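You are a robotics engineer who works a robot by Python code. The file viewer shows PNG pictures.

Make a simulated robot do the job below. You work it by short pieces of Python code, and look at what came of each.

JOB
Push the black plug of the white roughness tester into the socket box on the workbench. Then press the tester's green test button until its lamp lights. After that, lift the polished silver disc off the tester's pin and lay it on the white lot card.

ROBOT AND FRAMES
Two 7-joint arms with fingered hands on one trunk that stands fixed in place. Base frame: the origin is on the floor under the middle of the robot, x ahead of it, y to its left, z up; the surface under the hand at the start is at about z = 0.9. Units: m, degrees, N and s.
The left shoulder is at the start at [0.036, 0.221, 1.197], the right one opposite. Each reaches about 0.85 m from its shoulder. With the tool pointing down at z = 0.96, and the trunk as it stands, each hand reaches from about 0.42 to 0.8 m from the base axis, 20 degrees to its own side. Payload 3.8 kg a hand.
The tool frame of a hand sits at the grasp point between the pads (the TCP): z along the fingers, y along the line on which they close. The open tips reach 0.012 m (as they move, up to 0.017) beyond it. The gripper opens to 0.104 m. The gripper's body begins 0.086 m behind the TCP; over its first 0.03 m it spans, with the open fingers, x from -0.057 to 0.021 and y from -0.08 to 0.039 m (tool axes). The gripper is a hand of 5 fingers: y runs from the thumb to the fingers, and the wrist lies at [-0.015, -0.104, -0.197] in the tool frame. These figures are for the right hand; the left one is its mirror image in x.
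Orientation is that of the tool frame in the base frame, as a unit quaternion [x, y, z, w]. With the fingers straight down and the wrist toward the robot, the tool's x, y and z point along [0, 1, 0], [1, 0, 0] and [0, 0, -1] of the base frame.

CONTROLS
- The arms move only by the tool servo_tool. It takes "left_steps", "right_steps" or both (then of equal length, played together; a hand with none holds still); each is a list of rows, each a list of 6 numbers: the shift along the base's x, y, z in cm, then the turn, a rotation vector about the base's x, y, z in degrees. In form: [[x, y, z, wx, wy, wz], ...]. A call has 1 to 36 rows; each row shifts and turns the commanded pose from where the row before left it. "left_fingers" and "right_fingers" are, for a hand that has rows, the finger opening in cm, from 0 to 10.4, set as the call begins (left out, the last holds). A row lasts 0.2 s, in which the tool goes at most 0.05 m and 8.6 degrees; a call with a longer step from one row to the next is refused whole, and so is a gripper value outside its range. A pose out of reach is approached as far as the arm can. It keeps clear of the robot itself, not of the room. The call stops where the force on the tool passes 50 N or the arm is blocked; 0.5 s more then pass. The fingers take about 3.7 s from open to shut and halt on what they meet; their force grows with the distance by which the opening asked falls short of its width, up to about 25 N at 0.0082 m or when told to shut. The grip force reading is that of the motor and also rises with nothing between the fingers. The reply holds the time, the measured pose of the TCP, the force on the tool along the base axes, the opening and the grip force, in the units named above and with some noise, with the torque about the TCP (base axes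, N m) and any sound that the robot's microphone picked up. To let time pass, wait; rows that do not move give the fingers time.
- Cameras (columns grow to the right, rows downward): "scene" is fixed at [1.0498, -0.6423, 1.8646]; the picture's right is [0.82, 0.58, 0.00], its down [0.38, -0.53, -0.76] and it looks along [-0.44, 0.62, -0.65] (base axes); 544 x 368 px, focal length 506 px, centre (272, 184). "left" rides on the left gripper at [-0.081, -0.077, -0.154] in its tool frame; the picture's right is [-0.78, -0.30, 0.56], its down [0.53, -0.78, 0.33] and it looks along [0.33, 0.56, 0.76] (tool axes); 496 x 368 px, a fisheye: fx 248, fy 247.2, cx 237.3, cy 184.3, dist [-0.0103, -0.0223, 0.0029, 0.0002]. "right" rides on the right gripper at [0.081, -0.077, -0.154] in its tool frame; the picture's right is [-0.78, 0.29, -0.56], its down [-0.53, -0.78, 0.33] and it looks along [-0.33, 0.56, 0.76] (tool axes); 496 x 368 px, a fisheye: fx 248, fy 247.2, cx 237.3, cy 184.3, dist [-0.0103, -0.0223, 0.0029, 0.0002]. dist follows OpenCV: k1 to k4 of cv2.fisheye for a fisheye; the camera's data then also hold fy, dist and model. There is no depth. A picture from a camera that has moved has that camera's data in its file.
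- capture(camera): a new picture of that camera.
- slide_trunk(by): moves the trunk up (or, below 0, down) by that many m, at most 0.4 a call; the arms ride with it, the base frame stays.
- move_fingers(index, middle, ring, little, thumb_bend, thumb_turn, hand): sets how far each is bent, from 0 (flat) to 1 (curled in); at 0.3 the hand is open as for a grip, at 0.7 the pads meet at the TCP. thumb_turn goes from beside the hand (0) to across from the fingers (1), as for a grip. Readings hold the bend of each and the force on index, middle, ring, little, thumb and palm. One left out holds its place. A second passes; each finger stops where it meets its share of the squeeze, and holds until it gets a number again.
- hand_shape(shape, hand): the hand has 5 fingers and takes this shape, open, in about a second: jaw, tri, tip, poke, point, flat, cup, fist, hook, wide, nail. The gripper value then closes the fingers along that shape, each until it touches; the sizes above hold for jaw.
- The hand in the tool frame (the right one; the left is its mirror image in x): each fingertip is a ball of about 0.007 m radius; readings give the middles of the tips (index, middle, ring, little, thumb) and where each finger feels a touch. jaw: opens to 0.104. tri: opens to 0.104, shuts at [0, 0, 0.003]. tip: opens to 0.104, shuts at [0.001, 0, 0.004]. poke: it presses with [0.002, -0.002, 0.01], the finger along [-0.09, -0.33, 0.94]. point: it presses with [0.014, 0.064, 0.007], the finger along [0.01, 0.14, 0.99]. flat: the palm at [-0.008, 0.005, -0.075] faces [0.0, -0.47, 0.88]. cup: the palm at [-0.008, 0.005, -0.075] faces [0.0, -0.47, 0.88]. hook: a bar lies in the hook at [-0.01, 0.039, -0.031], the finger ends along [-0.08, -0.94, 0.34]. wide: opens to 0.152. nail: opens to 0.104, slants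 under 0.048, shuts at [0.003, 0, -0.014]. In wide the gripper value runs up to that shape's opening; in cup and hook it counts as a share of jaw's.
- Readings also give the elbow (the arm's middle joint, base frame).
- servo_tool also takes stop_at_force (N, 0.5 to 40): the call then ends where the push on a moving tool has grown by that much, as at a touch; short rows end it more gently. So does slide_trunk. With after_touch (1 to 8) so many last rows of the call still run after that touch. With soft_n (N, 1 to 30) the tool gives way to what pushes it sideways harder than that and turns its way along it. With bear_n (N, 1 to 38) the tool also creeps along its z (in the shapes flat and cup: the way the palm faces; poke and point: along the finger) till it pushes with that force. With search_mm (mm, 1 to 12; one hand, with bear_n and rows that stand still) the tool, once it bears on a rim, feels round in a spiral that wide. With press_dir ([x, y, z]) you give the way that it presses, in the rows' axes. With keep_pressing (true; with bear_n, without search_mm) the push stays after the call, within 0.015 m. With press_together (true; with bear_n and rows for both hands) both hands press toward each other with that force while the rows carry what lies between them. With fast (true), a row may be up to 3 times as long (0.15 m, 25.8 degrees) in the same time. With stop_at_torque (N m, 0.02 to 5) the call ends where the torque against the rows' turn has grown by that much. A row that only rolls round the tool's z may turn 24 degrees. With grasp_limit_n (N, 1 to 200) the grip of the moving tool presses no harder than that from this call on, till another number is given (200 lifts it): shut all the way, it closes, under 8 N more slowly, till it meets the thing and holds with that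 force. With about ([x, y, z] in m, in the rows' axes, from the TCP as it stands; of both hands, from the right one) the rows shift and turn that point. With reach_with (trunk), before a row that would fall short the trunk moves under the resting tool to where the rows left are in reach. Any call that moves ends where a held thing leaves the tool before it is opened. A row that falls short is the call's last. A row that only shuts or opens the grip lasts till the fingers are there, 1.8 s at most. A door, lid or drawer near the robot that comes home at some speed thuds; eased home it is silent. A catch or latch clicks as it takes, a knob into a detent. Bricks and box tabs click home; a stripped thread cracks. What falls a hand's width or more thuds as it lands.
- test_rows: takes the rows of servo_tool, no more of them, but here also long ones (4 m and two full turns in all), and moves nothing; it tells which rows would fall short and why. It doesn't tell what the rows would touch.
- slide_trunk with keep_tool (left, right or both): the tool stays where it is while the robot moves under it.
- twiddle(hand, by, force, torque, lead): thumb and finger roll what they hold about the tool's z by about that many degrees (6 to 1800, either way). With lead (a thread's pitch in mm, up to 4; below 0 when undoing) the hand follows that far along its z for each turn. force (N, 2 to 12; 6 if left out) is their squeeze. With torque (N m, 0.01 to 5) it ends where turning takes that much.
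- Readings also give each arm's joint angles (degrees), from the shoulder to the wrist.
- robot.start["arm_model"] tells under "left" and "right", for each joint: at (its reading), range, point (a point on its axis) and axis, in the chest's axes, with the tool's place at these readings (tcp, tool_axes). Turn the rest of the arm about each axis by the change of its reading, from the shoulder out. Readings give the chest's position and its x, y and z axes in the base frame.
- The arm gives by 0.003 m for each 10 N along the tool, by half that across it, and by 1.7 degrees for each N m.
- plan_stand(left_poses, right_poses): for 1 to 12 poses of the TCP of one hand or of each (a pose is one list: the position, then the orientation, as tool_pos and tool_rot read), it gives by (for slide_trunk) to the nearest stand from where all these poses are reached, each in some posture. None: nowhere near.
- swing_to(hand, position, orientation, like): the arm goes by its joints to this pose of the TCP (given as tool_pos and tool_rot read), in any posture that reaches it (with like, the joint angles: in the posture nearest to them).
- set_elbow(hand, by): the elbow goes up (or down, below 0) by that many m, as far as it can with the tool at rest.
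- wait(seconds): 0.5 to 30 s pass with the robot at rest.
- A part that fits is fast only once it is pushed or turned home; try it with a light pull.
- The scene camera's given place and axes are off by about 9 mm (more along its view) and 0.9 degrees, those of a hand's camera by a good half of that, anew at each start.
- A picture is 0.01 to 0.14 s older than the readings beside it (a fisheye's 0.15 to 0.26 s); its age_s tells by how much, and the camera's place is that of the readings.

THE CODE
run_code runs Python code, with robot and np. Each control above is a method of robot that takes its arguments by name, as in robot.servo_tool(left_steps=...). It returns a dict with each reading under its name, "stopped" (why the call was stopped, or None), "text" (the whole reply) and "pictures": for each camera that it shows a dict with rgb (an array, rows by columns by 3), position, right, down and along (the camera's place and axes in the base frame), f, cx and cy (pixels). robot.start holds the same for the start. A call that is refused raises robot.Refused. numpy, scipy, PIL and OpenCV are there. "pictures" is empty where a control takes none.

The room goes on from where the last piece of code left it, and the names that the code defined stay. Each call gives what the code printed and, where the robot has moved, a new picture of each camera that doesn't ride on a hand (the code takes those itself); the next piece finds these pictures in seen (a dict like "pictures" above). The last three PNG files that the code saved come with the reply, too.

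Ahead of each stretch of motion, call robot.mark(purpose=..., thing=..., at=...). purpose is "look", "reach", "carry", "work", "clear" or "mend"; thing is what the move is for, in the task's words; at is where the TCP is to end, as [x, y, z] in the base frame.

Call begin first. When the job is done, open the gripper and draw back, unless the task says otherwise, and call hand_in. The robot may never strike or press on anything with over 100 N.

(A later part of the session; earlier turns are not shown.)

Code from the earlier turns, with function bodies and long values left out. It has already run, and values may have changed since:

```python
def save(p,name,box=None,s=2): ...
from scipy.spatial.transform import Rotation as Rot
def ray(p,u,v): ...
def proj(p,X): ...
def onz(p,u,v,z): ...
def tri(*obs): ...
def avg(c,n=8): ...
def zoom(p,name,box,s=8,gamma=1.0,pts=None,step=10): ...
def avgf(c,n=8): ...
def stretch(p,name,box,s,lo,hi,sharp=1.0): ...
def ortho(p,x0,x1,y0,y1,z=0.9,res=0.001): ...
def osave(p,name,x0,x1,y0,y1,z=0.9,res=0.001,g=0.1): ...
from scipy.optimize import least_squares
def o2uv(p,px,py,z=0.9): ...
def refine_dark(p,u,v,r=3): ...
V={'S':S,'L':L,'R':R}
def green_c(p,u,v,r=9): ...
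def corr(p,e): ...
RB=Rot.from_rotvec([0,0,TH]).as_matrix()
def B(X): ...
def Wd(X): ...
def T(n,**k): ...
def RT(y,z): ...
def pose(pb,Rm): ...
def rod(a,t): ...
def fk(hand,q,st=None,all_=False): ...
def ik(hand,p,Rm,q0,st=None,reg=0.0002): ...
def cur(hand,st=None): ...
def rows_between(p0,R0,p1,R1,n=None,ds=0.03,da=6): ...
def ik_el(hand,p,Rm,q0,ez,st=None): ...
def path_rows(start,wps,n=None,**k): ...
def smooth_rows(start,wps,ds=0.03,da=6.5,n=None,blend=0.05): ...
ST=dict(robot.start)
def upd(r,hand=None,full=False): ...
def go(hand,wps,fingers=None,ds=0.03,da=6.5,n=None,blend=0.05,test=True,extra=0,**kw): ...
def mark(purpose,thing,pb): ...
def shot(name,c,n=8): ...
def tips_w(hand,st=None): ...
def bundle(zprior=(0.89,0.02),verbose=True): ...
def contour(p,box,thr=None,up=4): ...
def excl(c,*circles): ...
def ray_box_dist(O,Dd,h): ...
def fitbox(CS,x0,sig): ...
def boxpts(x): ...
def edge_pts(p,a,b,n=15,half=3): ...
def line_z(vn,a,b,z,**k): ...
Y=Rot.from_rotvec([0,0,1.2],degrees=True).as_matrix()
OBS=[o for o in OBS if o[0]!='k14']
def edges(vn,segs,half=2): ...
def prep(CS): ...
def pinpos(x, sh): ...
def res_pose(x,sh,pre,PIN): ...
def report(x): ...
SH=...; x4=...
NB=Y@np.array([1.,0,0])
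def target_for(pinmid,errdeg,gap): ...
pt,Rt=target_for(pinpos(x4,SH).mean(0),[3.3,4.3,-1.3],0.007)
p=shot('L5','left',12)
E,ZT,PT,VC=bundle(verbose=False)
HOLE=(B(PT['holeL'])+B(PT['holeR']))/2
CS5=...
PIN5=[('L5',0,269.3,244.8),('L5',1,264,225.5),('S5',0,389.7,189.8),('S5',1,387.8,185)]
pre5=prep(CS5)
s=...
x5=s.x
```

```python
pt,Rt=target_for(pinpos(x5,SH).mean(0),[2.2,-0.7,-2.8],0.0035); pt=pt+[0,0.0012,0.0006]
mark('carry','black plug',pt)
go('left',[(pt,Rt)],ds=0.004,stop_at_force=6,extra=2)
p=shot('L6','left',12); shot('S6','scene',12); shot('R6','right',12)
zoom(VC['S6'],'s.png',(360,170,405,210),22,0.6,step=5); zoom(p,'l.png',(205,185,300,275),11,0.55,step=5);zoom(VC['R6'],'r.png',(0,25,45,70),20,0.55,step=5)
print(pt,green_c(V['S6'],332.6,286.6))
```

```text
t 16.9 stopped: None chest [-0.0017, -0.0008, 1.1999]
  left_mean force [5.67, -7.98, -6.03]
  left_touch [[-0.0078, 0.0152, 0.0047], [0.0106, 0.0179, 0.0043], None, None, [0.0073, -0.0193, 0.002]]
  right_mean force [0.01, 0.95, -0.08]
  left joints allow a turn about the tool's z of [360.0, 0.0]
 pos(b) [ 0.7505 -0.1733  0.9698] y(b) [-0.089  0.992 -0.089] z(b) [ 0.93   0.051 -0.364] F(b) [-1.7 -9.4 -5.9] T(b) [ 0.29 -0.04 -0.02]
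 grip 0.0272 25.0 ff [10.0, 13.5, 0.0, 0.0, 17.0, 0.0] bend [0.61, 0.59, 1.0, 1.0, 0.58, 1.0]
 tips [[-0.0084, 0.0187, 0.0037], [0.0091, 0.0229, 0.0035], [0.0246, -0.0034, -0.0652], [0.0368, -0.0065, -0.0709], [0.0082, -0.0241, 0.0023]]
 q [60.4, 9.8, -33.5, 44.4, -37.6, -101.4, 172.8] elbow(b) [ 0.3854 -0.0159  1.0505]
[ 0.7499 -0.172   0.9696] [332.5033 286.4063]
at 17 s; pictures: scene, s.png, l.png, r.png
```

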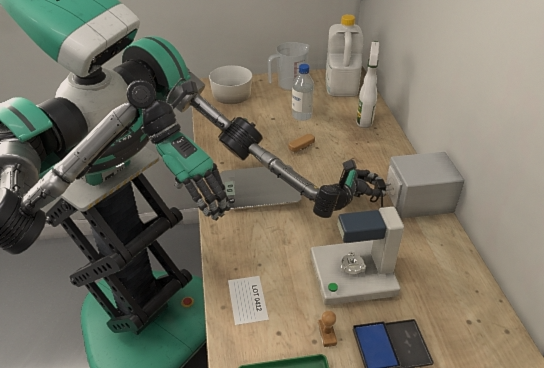

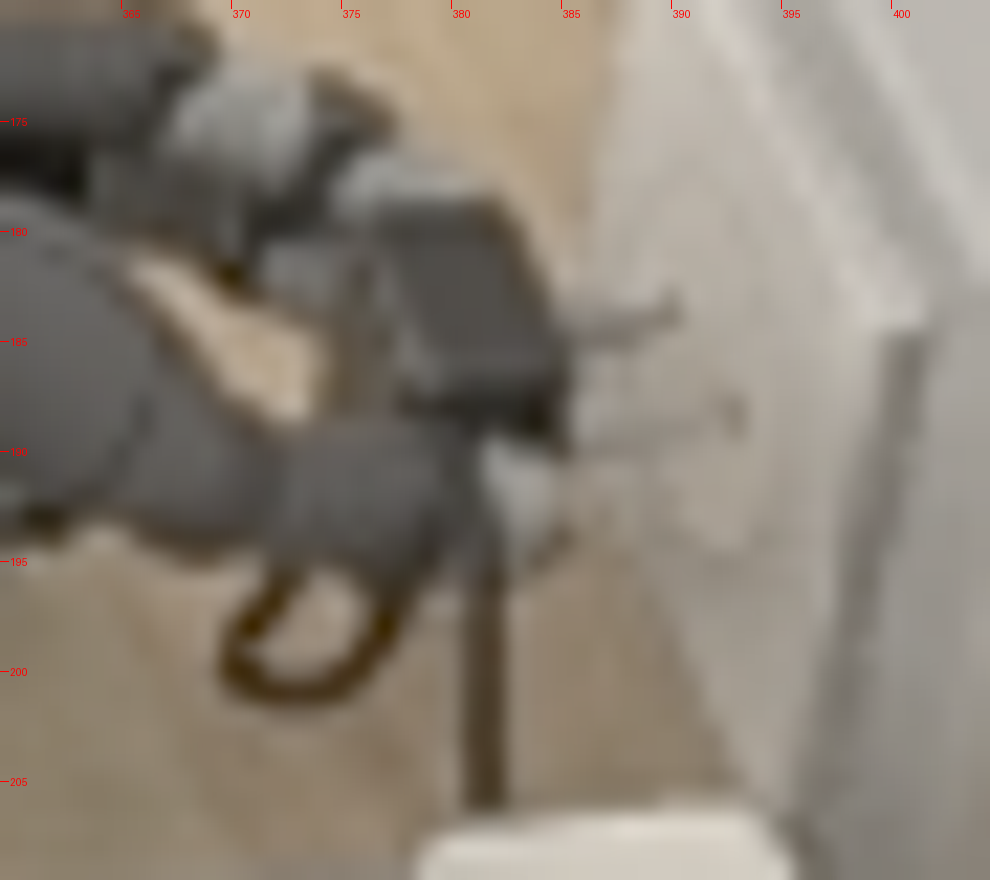

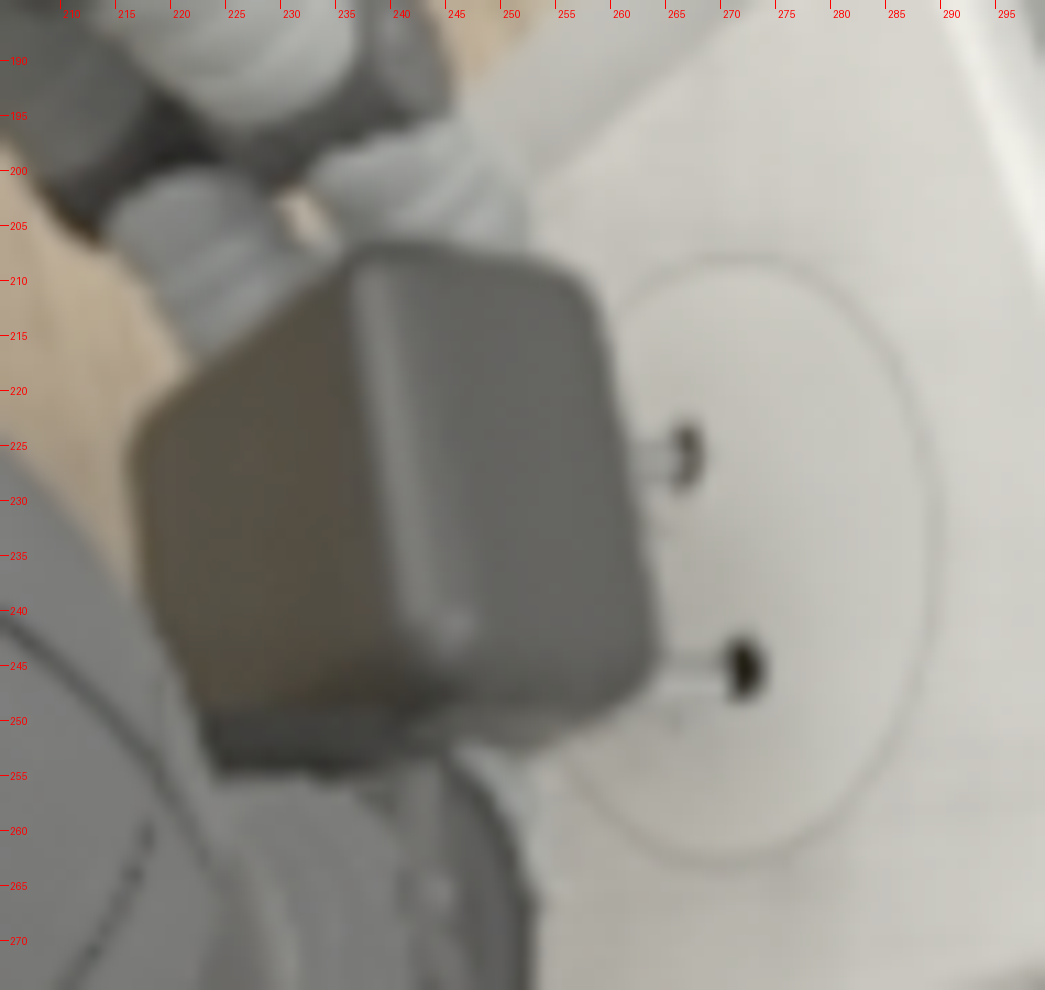

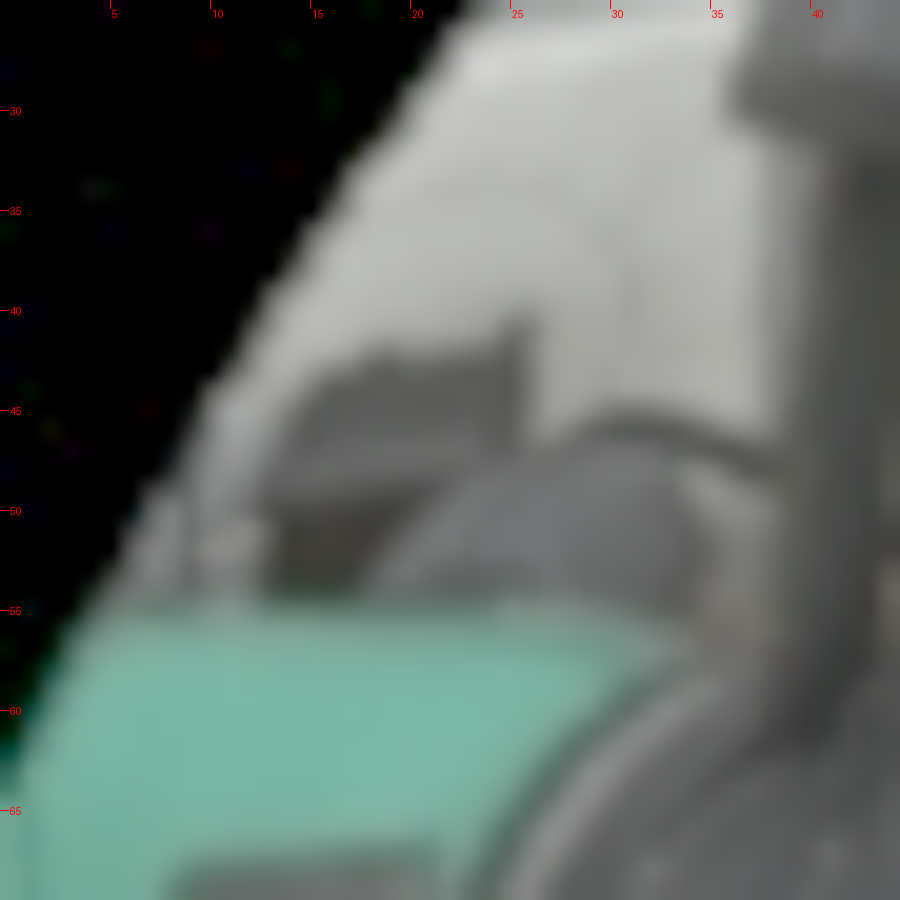

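```python
def align_view(vn,pairs):
    def f(e): return np.r_[np.ravel([(proj(corr(VC[vn],e),X)-uv)/0.2 for X,uv in pairs]),e/np.array([.0005]*3+[.001]*3)]
    e=least_squares(f,np.zeros(6),x_scale=.001).x; VC[vn]=corr(VC[vn],e); print('align',e[:3]*1000)
print(proj(VC['L6'],PT['holeL']),proj(VC['L6'],PT['holeR']))
align_view('L6',[(PT['holeL'],(266.6,226)),(PT['holeR'],(272,245.2))])
CS6={'L6':edges('L6',[((217,222.5),(235,208)),((238,206.3),(255,208.5)),((259,212),(261.3,223)),((262.5,230),(264.3,242)),((263,247.5),(254,252.5)),((215.7,226),(217.5,238))]),
'S6':edges('S6',[((377,178.4),(382,178.3)),((383,179),(385.5,186)),((374.5,184),(374,188))],1.5),
'R6':edges('R6',[((19.5,42.3),(24,41.5)),((15,43.5),(12.5,48)),((13,50),(13,54)),((26.2,42),(26,47))],1.5)}
PIN6=[('L6',0,268.5,246.3),('L6',1,264.8,226.5),('S6',0,391.5,188.7),('S6',1,389,183.9)]
pre6=prep(CS6)
s=least_squares(lambda x:res_pose(x,SH,pre6,PIN6),x5+[0.004,0.002,0.001,0,0,0],loss='soft_l1',x_scale=[.001]*3+[.03]*3,jac='3-point')
x6=s.x; report(x6); print(s.fun[-8:],np.sqrt((s.fun**2).mean()))
print('pinmid-hole',pinpos(x6,SH).mean(0)-HOLE, pinpos(x6,SH)-B(np.array([PT['holeR'],PT['holeL']])))
print(B(tips_w('left')))
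p0,R0=cur('left')
print(robot.test_rows(left_steps=rows_between(p0,R0,p0+Wd(NB*0.03),R0,10))['text'][:300])
```

```text
[267.2623 225.6781] [272.5677 244.9839]
align [ 0.4279 -0.1936 -0.0375]
ctr [ 0.7498 -0.1757  0.9637] err rot (about u,w,z) [ 3.2171 -1.6527 -2.2399] pins [[ 0.7781 -0.1857  0.9641]
 [ 0.7784 -0.1667  0.9652]]
[-0.1106  0.5892 -0.6584 -0.1901 -1.2531 -0.4914  0.128  -0.4538] 0.5621057273613551
pinmid-hole [-0.0049 -0.0017  0.0013] [[-0.0055 -0.0018  0.001 ]
 [-0.0043 -0.0016  0.0015]]
[[ 0.7553 -0.1536  0.9746]
 [ 0.7485 -0.1515  0.958 ]
 [ 0.6814 -0.1828  0.971 ]
 [ 0.672  -0.1876  0.9621]
 [ 0.7519 -0.1981  0.9635]]
every row is in reach
left fingertips at the last pose, as now bent (base frame): [[0.672, 0.434, 0.977], [0.666, 0.43, 0.961], [0.639, 0.361, 0.974], [0.634, 0.352, 0.965], [0.7, 0.399, 0.967]]
at 17 s; pictures: scene
```

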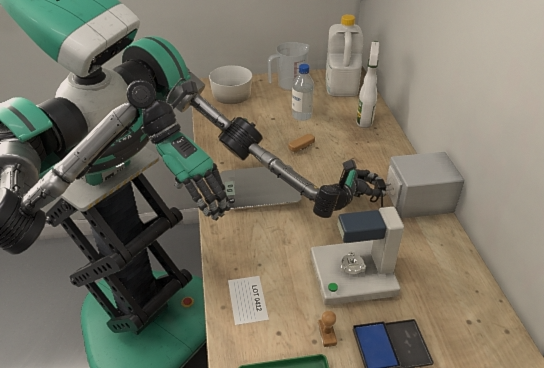

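```python
def brows(L): return [list(map(float,np.r_[Wd(np.array(r[:3],float)/10),Wd(np.array(r[3:] if len(r)>3 else [0,0,0],float))])) for r in L]  # mm in bench axes
mark('work','black plug',[0.772,-0.171,0.970])
upd(robot.servo_tool(left_steps=brows([[0.7,1.8,0.3]]+[[1.5,0.15,0.05]]*4+[[2,0.1,0.03]]*7,),stop_at_force=9),'left')
p=shot('L7','left',8); shot('S7','scene',8)
zoom(VC['S7'],'s.png',(360,170,405,210),22,0.6,step=5); zoom(p,'l.png',(205,185,300,275),11,0.55,step=5)
print(green_c(V['S7'],332.6,286.6))
```

```text
t 19.1 stopped: stopped in row 8 (left hand): the force on the tool changed by as much as was asked; the commanded pose now lies on the row's line, as far along as the tool got chest [-0.0028, -0.0007, 1.2003]
  left_touch [[-0.0082, 0.0144, 0.0041], [0.01, 0.0176, 0.0039], None, None, [0.0069, -0.0197, 0.0023]]
  left joints allow a turn about the tool's z of [360.0, 0.0]
  stopped in row 8 (left hand) the force on the tool changed by as much as was asked; the commanded pose now lies on the row's line, as far along as the tool got
 pos(b) [ 0.7545 -0.1729  0.9712] y(b) [-0.087  0.993 -0.078] z(b) [ 0.93   0.053 -0.363] F(b) [-2.7 -6.3 -5.3] T(b) [ 0.28 -0.06  0.03]
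 grip 0.0279 25.4 ff [10.7, 13.6, 0.1, 0.0, 18.0, 0.0] bend [0.61, 0.59, 1.0, 1.0, 0.58, 1.0]
 tips [[-0.0084, 0.0187, 0.0037], [0.0091, 0.0229, 0.0035], [0.0246, -0.0034, -0.0652], [0.0368, -0.0065, -0.0709], [0.0082, -0.0241, 0.0023]]
 q [61.5, 9.2, -33.5, 41.9, -37.8, -100.2, 172.9] elbow(b) [ 0.3868 -0.0205  1.0557]
[332.4908 286.4046]
at 19 s; pictures: scene, s.png, l.png
```

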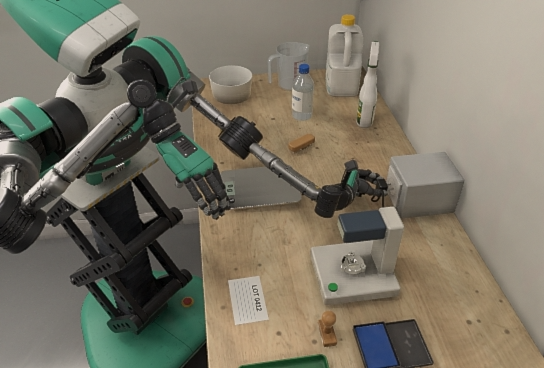

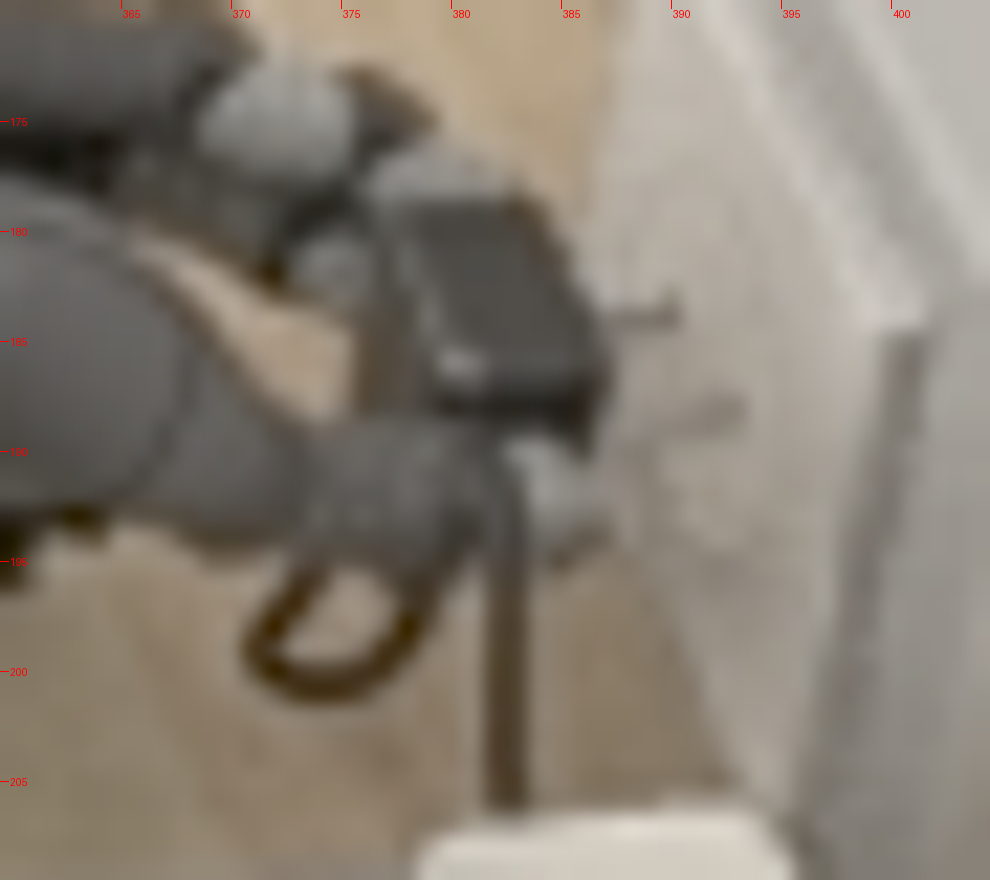

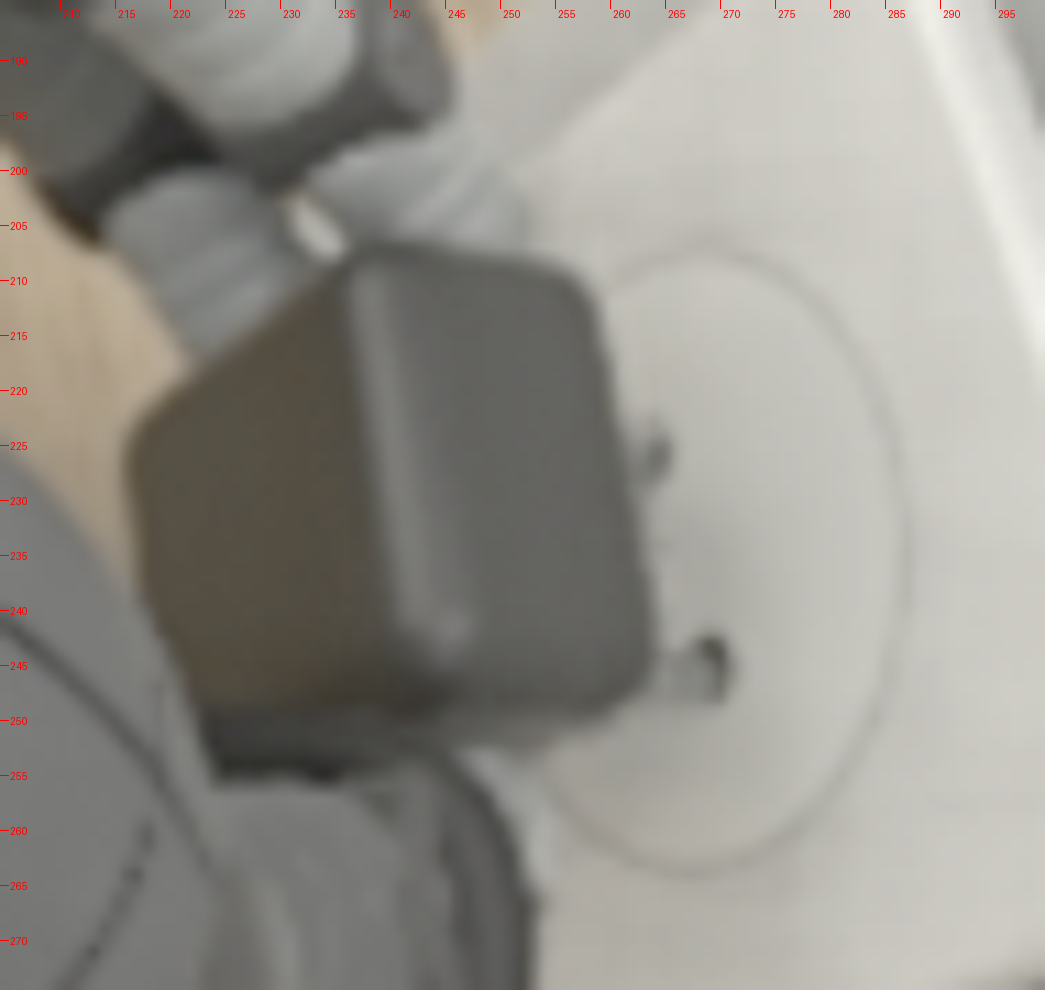

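```python
mark('work','black plug',[0.772,-0.171,0.970])
upd(robot.servo_tool(left_steps=brows([[0.7,1.5,0.0]]+[[1.5,0.15,0.0]]*4+[[1.5,0.1,0.0]]*12,),stop_at_force=19),'left')
p=shot('L8','left',8); shot('S8','scene',8)
zoom(VC['S8'],'s.png',(360,170,405,210),22,0.6,step=5); zoom(p,'l.png',(205,185,300,275),11,0.55,step=5)
print(green_c(V['S8'],332.6,286.6))
```

```text
t 21.5 stopped: stopped in row 9 (left hand): the force on the tool changed by as much as was asked; the commanded pose now lies on the row's line, as far along as the tool got chest [-0.0034, -0.0007, 1.1985]
  left_touch [[-0.0075, 0.0149, 0.0037], [0.0096, 0.0168, 0.0037], None, None, [0.0059, -0.0197, 0.0017]]
  left joints allow a turn about the tool's z of [360.0, 0.0]
  stopped in row 9 (left hand) the force on the tool changed by as much as was asked; the commanded pose now lies on the row's line, as far along as the tool got
 pos(b) [ 0.7552 -0.1733  0.9691] y(b) [-0.091  0.993 -0.073] z(b) [ 0.93   0.058 -0.362] F(b) [-8.  -2.9 -2.1] T(b) [ 0.21 -0.08  0.04]
 grip 0.028 25.3 ff [12.5, 13.6, 0.0, 0.1, 18.2, 0.0] bend [0.61, 0.59, 1.0, 1.0, 0.58, 1.0]
 tips [[-0.0084, 0.0187, 0.0037], [0.0091, 0.0229, 0.0035], [0.0246, -0.0034, -0.0652], [0.0368, -0.0065, -0.0709], [0.0067, -0.0236, 0.0019]]
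 q [61.7, 7.5, -30.4, 39.6, -41.2, -98.9, 172.7] elbow(b) [ 0.38   -0.0273  1.0539]
[332.4997 286.4069]
at 21 s; pictures: scene, s.png, l.png
```

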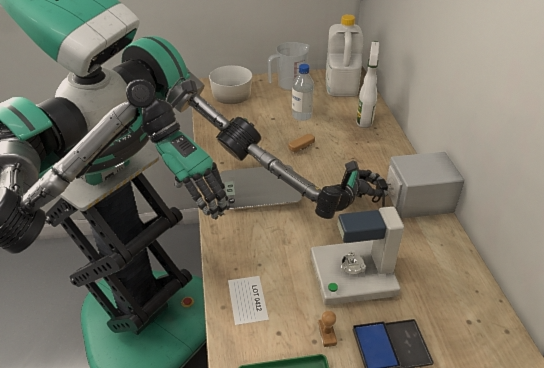

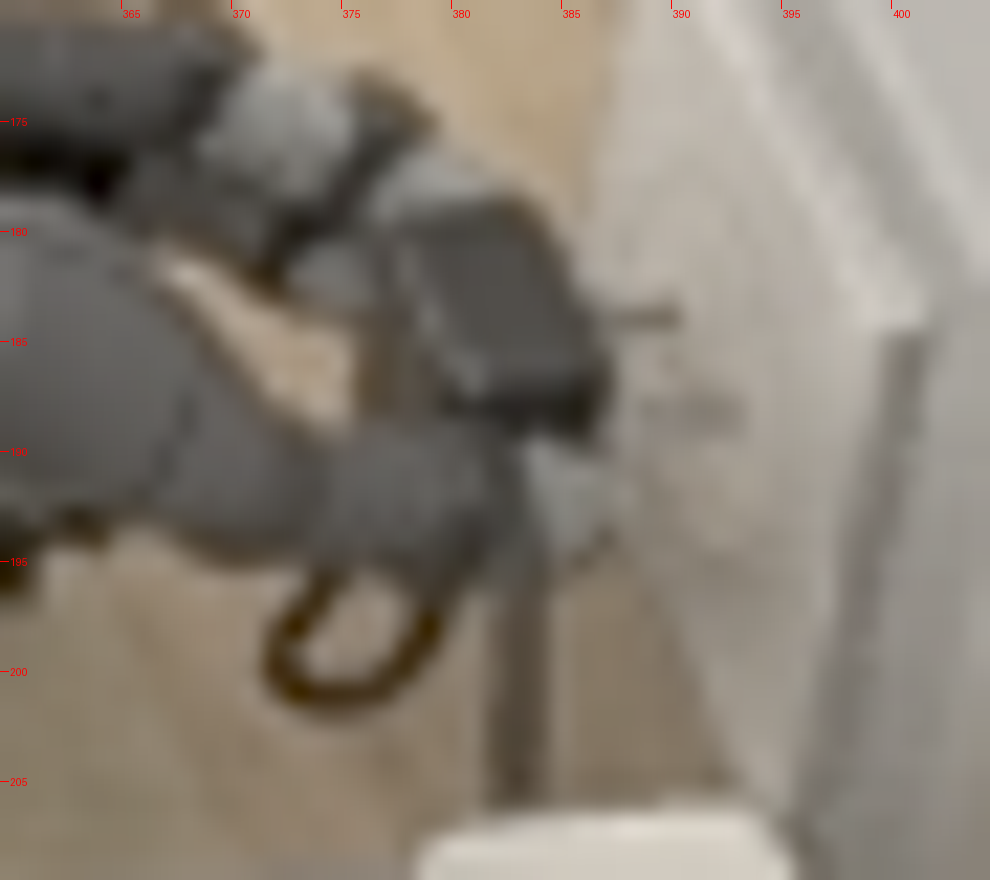

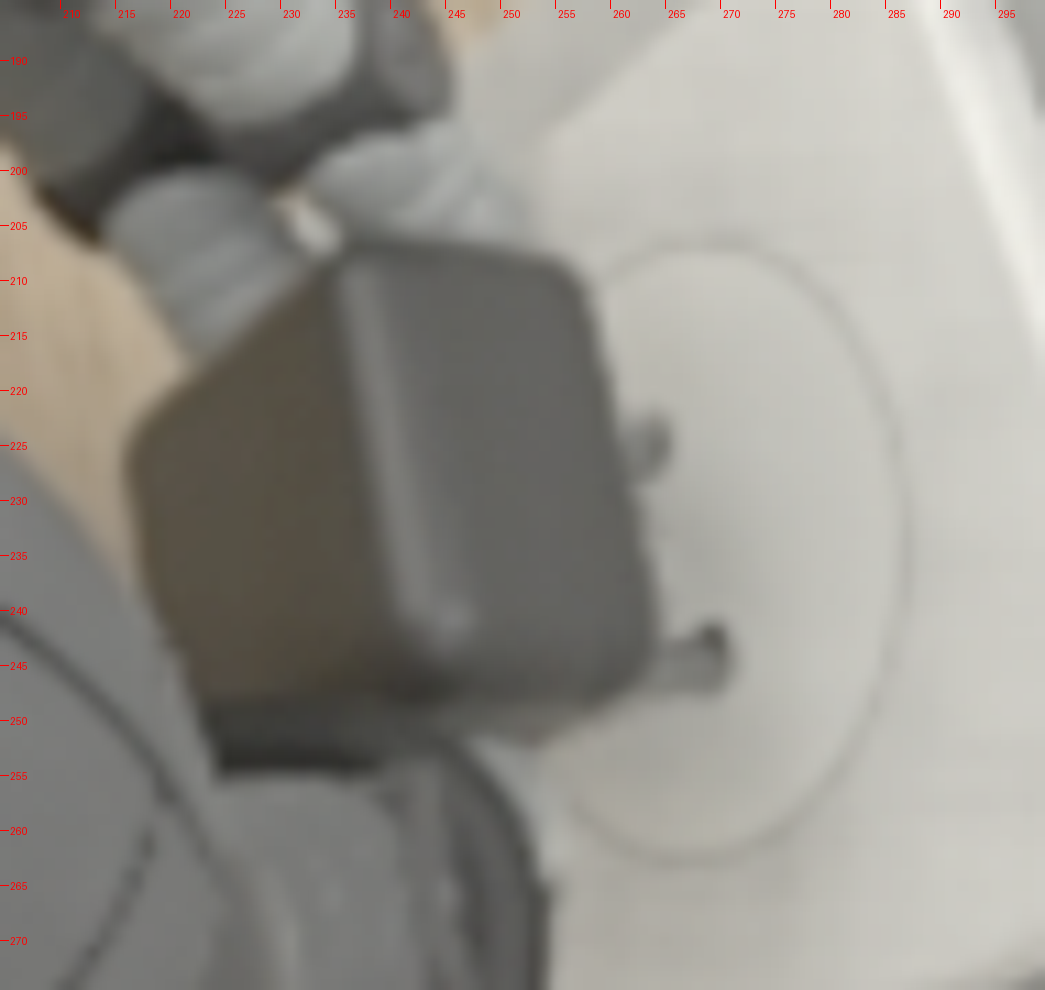

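```python
upd(robot.servo_tool(left_steps=brows([[0.2,1.3,0.7]]*3+[[0,0,0]]*3)),'left')
print('meanF',B(ST['left_mean force']))
p=shot('L9','left',8); shot('S9','scene',8)
zoom(VC['S9'],'s.png',(360,170,405,210),22,0.6,step=5); zoom(p,'l.png',(235,200,295,260),16,0.7,step=5)
```

```text
t 22.8 stopped: None chest [-0.0029, -0.0018, 1.1997]
  left_mean force [0.3, -9.87, -3.87]
  left_touch [[-0.0083, 0.0152, 0.0037], [0.0107, 0.0173, 0.0044], None, None, [0.0062, -0.0197, 0.0018]]
  right_mean force [-0.23, -0.18, -0.08]
  left joints allow a turn about the tool's z of [360.0, 0.0]
 pos(b) [ 0.7541 -0.1731  0.9697] y(b) [-0.086  0.994 -0.074] z(b) [ 0.93   0.053 -0.365] F(b) [-6.5 -9.  -4.3] T(b) [ 0.24 -0.07  0.01]
 grip 0.0279 24.9 ff [10.8, 12.9, 0.0, 0.0, 19.8, 0.0] bend [0.61, 0.59, 1.0, 1.0, 0.58, 1.0]
 tips [[-0.0084, 0.0187, 0.0037], [0.0106, 0.0211, 0.0039], [0.0246, -0.0034, -0.0652], [0.0368, -0.0065, -0.0709], [0.0061, -0.0253, 0.0017]]
 q [61.1, 8.1, -30.3, 41.2, -41.2, -99.3, 172.0] elbow(b) [ 0.3823 -0.0208  1.0508]
meanF [-6.5764 -7.366  -3.87  ]
at 23 s; pictures: scene, s.png, l.png
```

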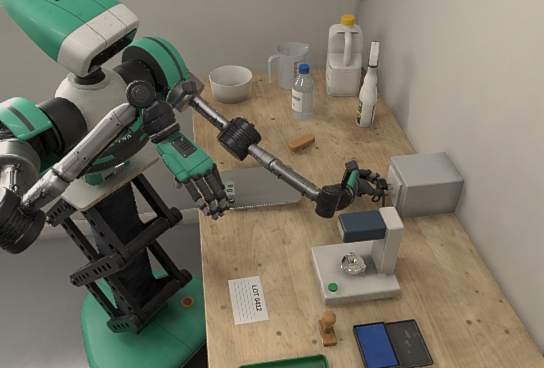

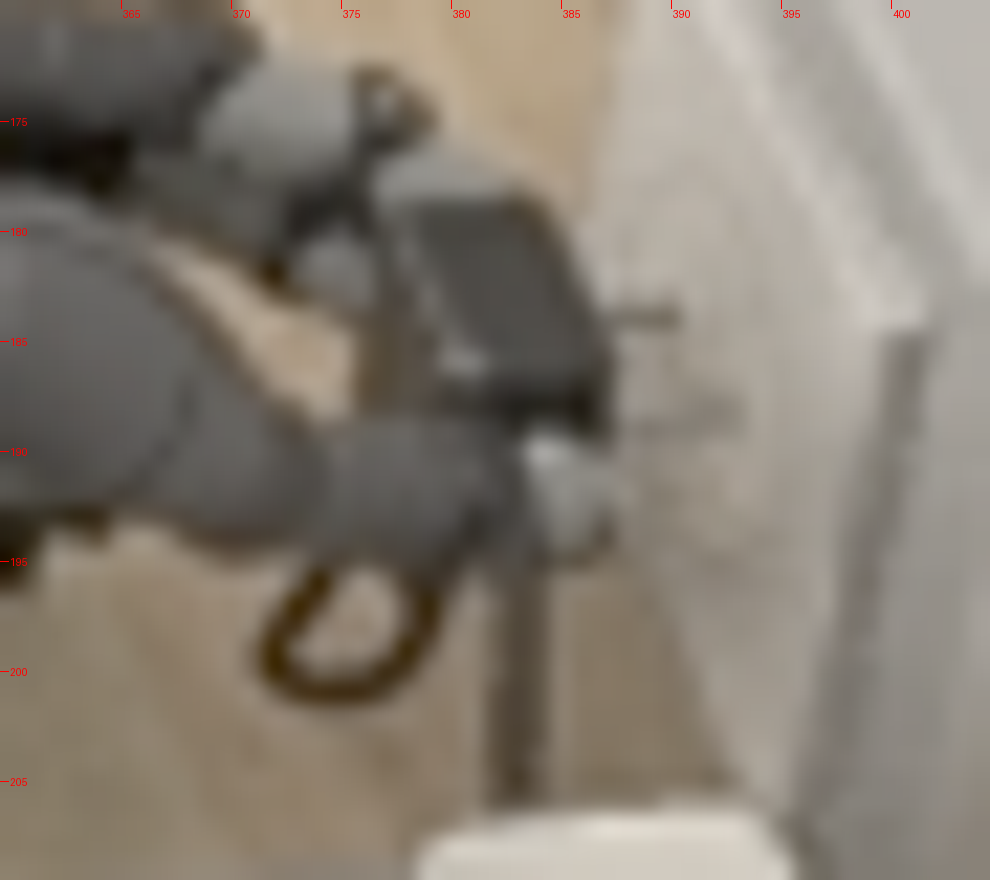

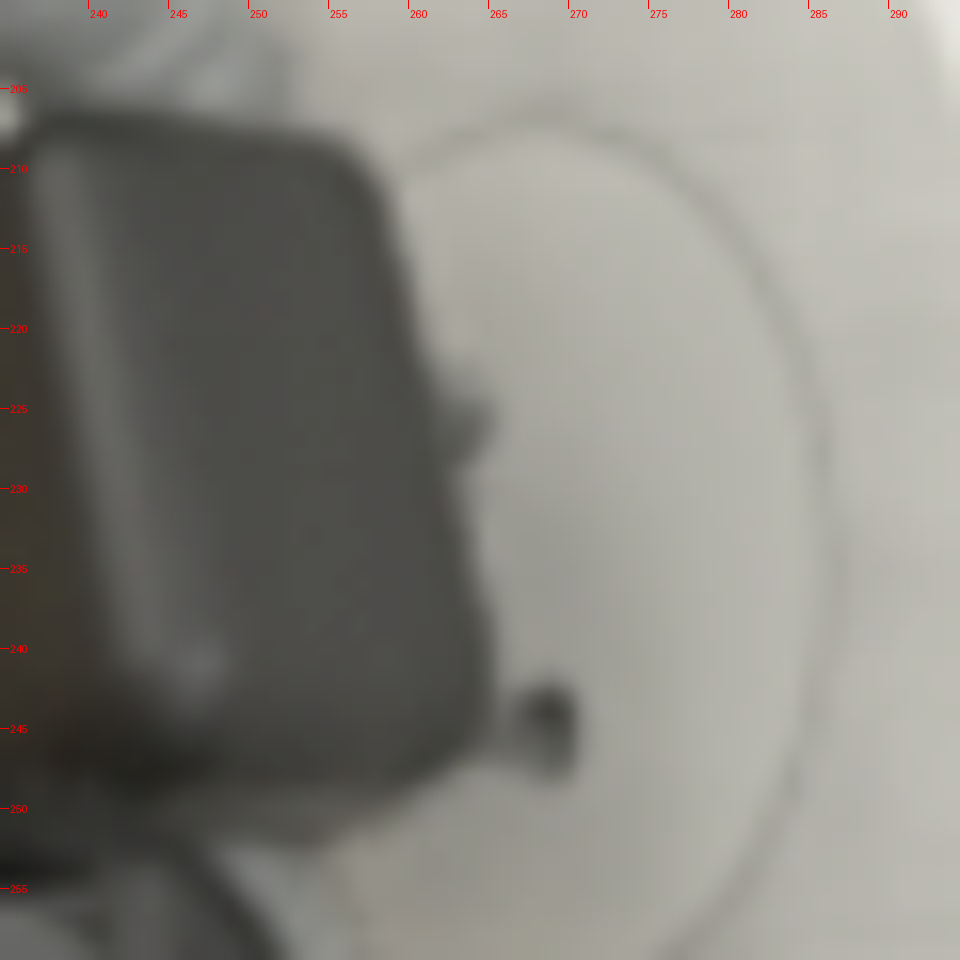

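```python
upd(robot.servo_tool(left_steps=brows([[0.5,1.5,1.2]]+[[1.7,0.2,0.1]]*5+[[0,0,0]]*2)),'left')
print('meanF',B(ST['left_mean force']))
p=shot('L9','left',8); shot('S9','scene',8)
zoom(VC['S9'],'s.png',(360,170,405,210),22,0.6,step=5); zoom(p,'l.png',(205,185,300,275),11,0.55,step=5)
```

```text
t 24.5 stopped: None chest [-0.0021, -0.0033, 1.1988]
  left_mean force [-0.13, -15.94, -6.72]
  left_touch [[-0.0081, 0.0145, 0.004], [0.0102, 0.0159, 0.0041], None, None, [0.0068, -0.0197, 0.0018]]
  right_mean force [-0.16, 0.14, -0.29]
  left joints allow a turn about the tool's z of [360.0, 0.0]
 pos(b) [ 0.7616 -0.1719  0.9694] y(b) [-0.083  0.994 -0.073] z(b) [ 0.929  0.051 -0.367] F(b) [-10.9 -12.2  -7. ] T(b) [ 0.21 -0.07 -0.04]
 grip 0.0286 24.9 ff [10.4, 12.3, 0.0, 0.0, 19.1, 0.0] bend [0.61, 0.6, 1.0, 1.0, 0.58, 1.0]
 tips [[-0.0079, 0.0181, 0.0046], [0.0099, 0.0201, 0.0033], [0.0246, -0.0034, -0.0652], [0.0368, -0.0065, -0.0709], [0.0061, -0.0253, 0.0017]]
 q [62.4, 8.0, -30.1, 38.6, -41.0, -97.5, 172.3] elbow(b) [ 0.3836 -0.0254  1.0575]
meanF [-11.0667 -11.473   -6.72  ]
at 25 s; pictures: scene, s.png, l.png
```

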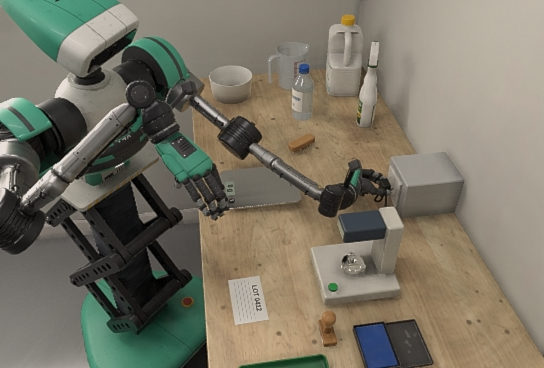

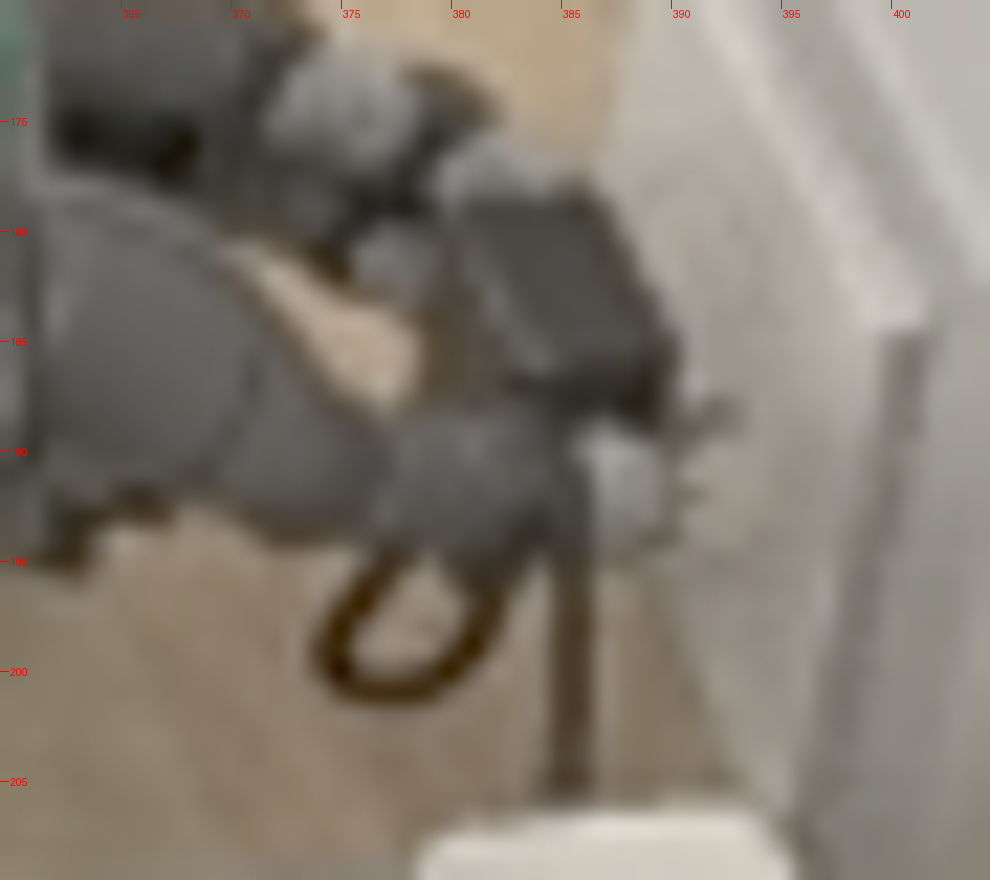

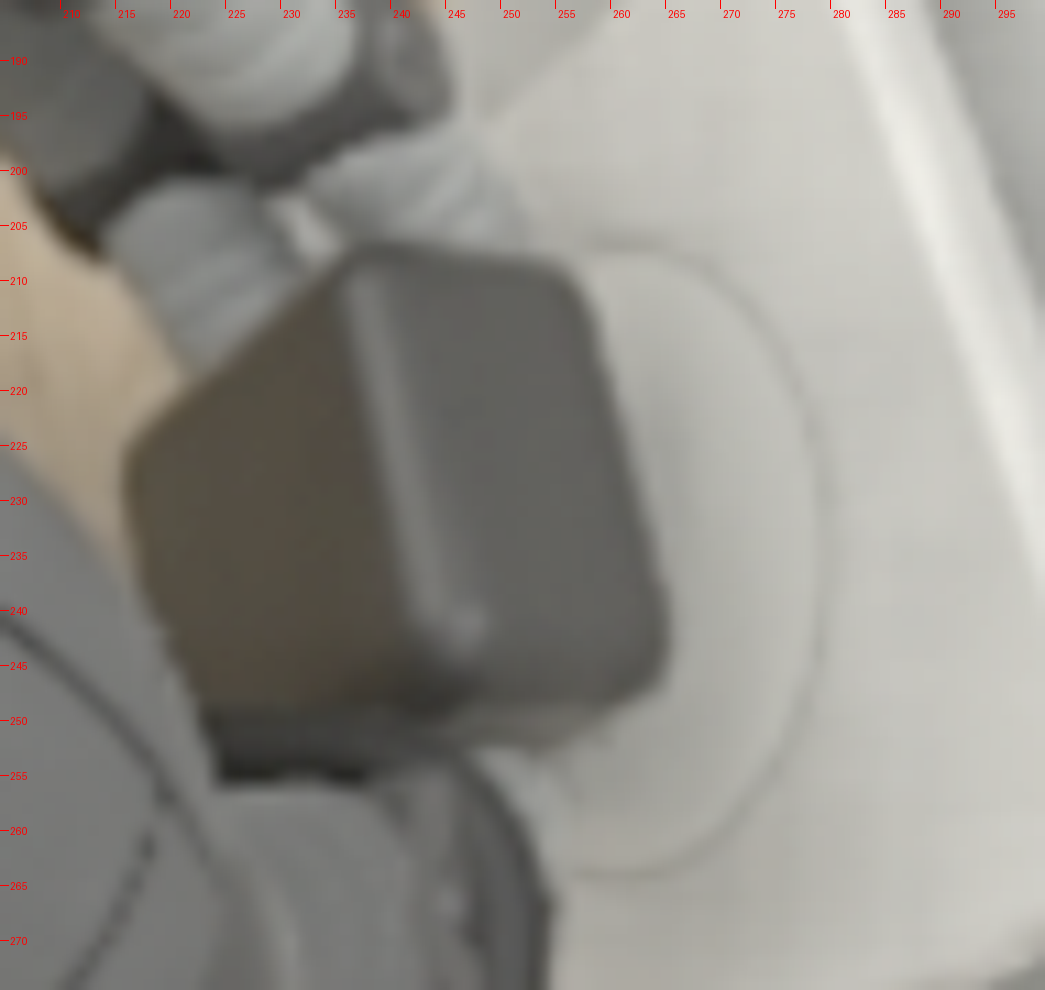

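```python
upd(robot.servo_tool(left_steps=brows([[2.1,0.15,0.08]]*8+[[0,0,0]]*2)),'left')
print('meanF',B(ST['left_mean force']))
p=shot('L10','left',10); shot('S10','scene',10); shot('R10','right',10)
zoom(VC['S10'],'s.png',(365,170,410,210),22,0.6,step=5); zoom(p,'l.png',(205,185,300,275),11,0.55,step=5);zoom(VC['R10'],'r.png',(0,20,90,90),11,0.55,step=5)
print(green_c(V['S10'],332.6,286.6),B(tips_w('left')))
```

```text
t 26.6 stopped: None chest [-0.0044, -0.0032, 1.1987]
  left_mean force [-15.45, -27.82, -8.99]
  left_touch [[-0.009, 0.0154, 0.0058], [0.0114, 0.0161, 0.0026], None, None, [0.0075, -0.0197, 0.0026]]
  right_mean force [-0.1, 0.11, 0.1]
  left joints allow a turn about the tool's z of [360.0, 0.0]
 pos(b) [ 0.7708 -0.1712  0.9711] y(b) [-0.09   0.993 -0.073] z(b) [ 0.926  0.057 -0.372] F(b) [-30.8  -9.9  -9.9] T(b) [ 0.18 -0.13  0.11]
 grip 0.0296 25.6 ff [19.7, 13.6, 0.0, 0.0, 17.1, 0.1] bend [0.62, 0.6, 1.0, 1.0, 0.58, 1.0]
 tips [[-0.0078, 0.0186, 0.0028], [0.0099, 0.0201, 0.003], [0.0246, -0.0034, -0.0652], [0.0368, -0.0065, -0.0709], [0.0071, -0.0251, 0.0017]]
 q [65.0, 4.1, -20.9, 30.8, -49.7, -93.0, 172.4] elbow(b) [ 0.3792 -0.039   1.0735]
meanF [-30.3571  -9.5448  -8.99  ]
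[332.5057 286.4027] [[ 0.7745 -0.1517  0.9759]
 [ 0.7681 -0.152   0.9594]
 [ 0.7017 -0.1807  0.9729]
 [ 0.6922 -0.1854  0.9639]
 [ 0.772  -0.1967  0.9657]]
at 27 s; pictures: scene, s.png, l.png, r.png
```

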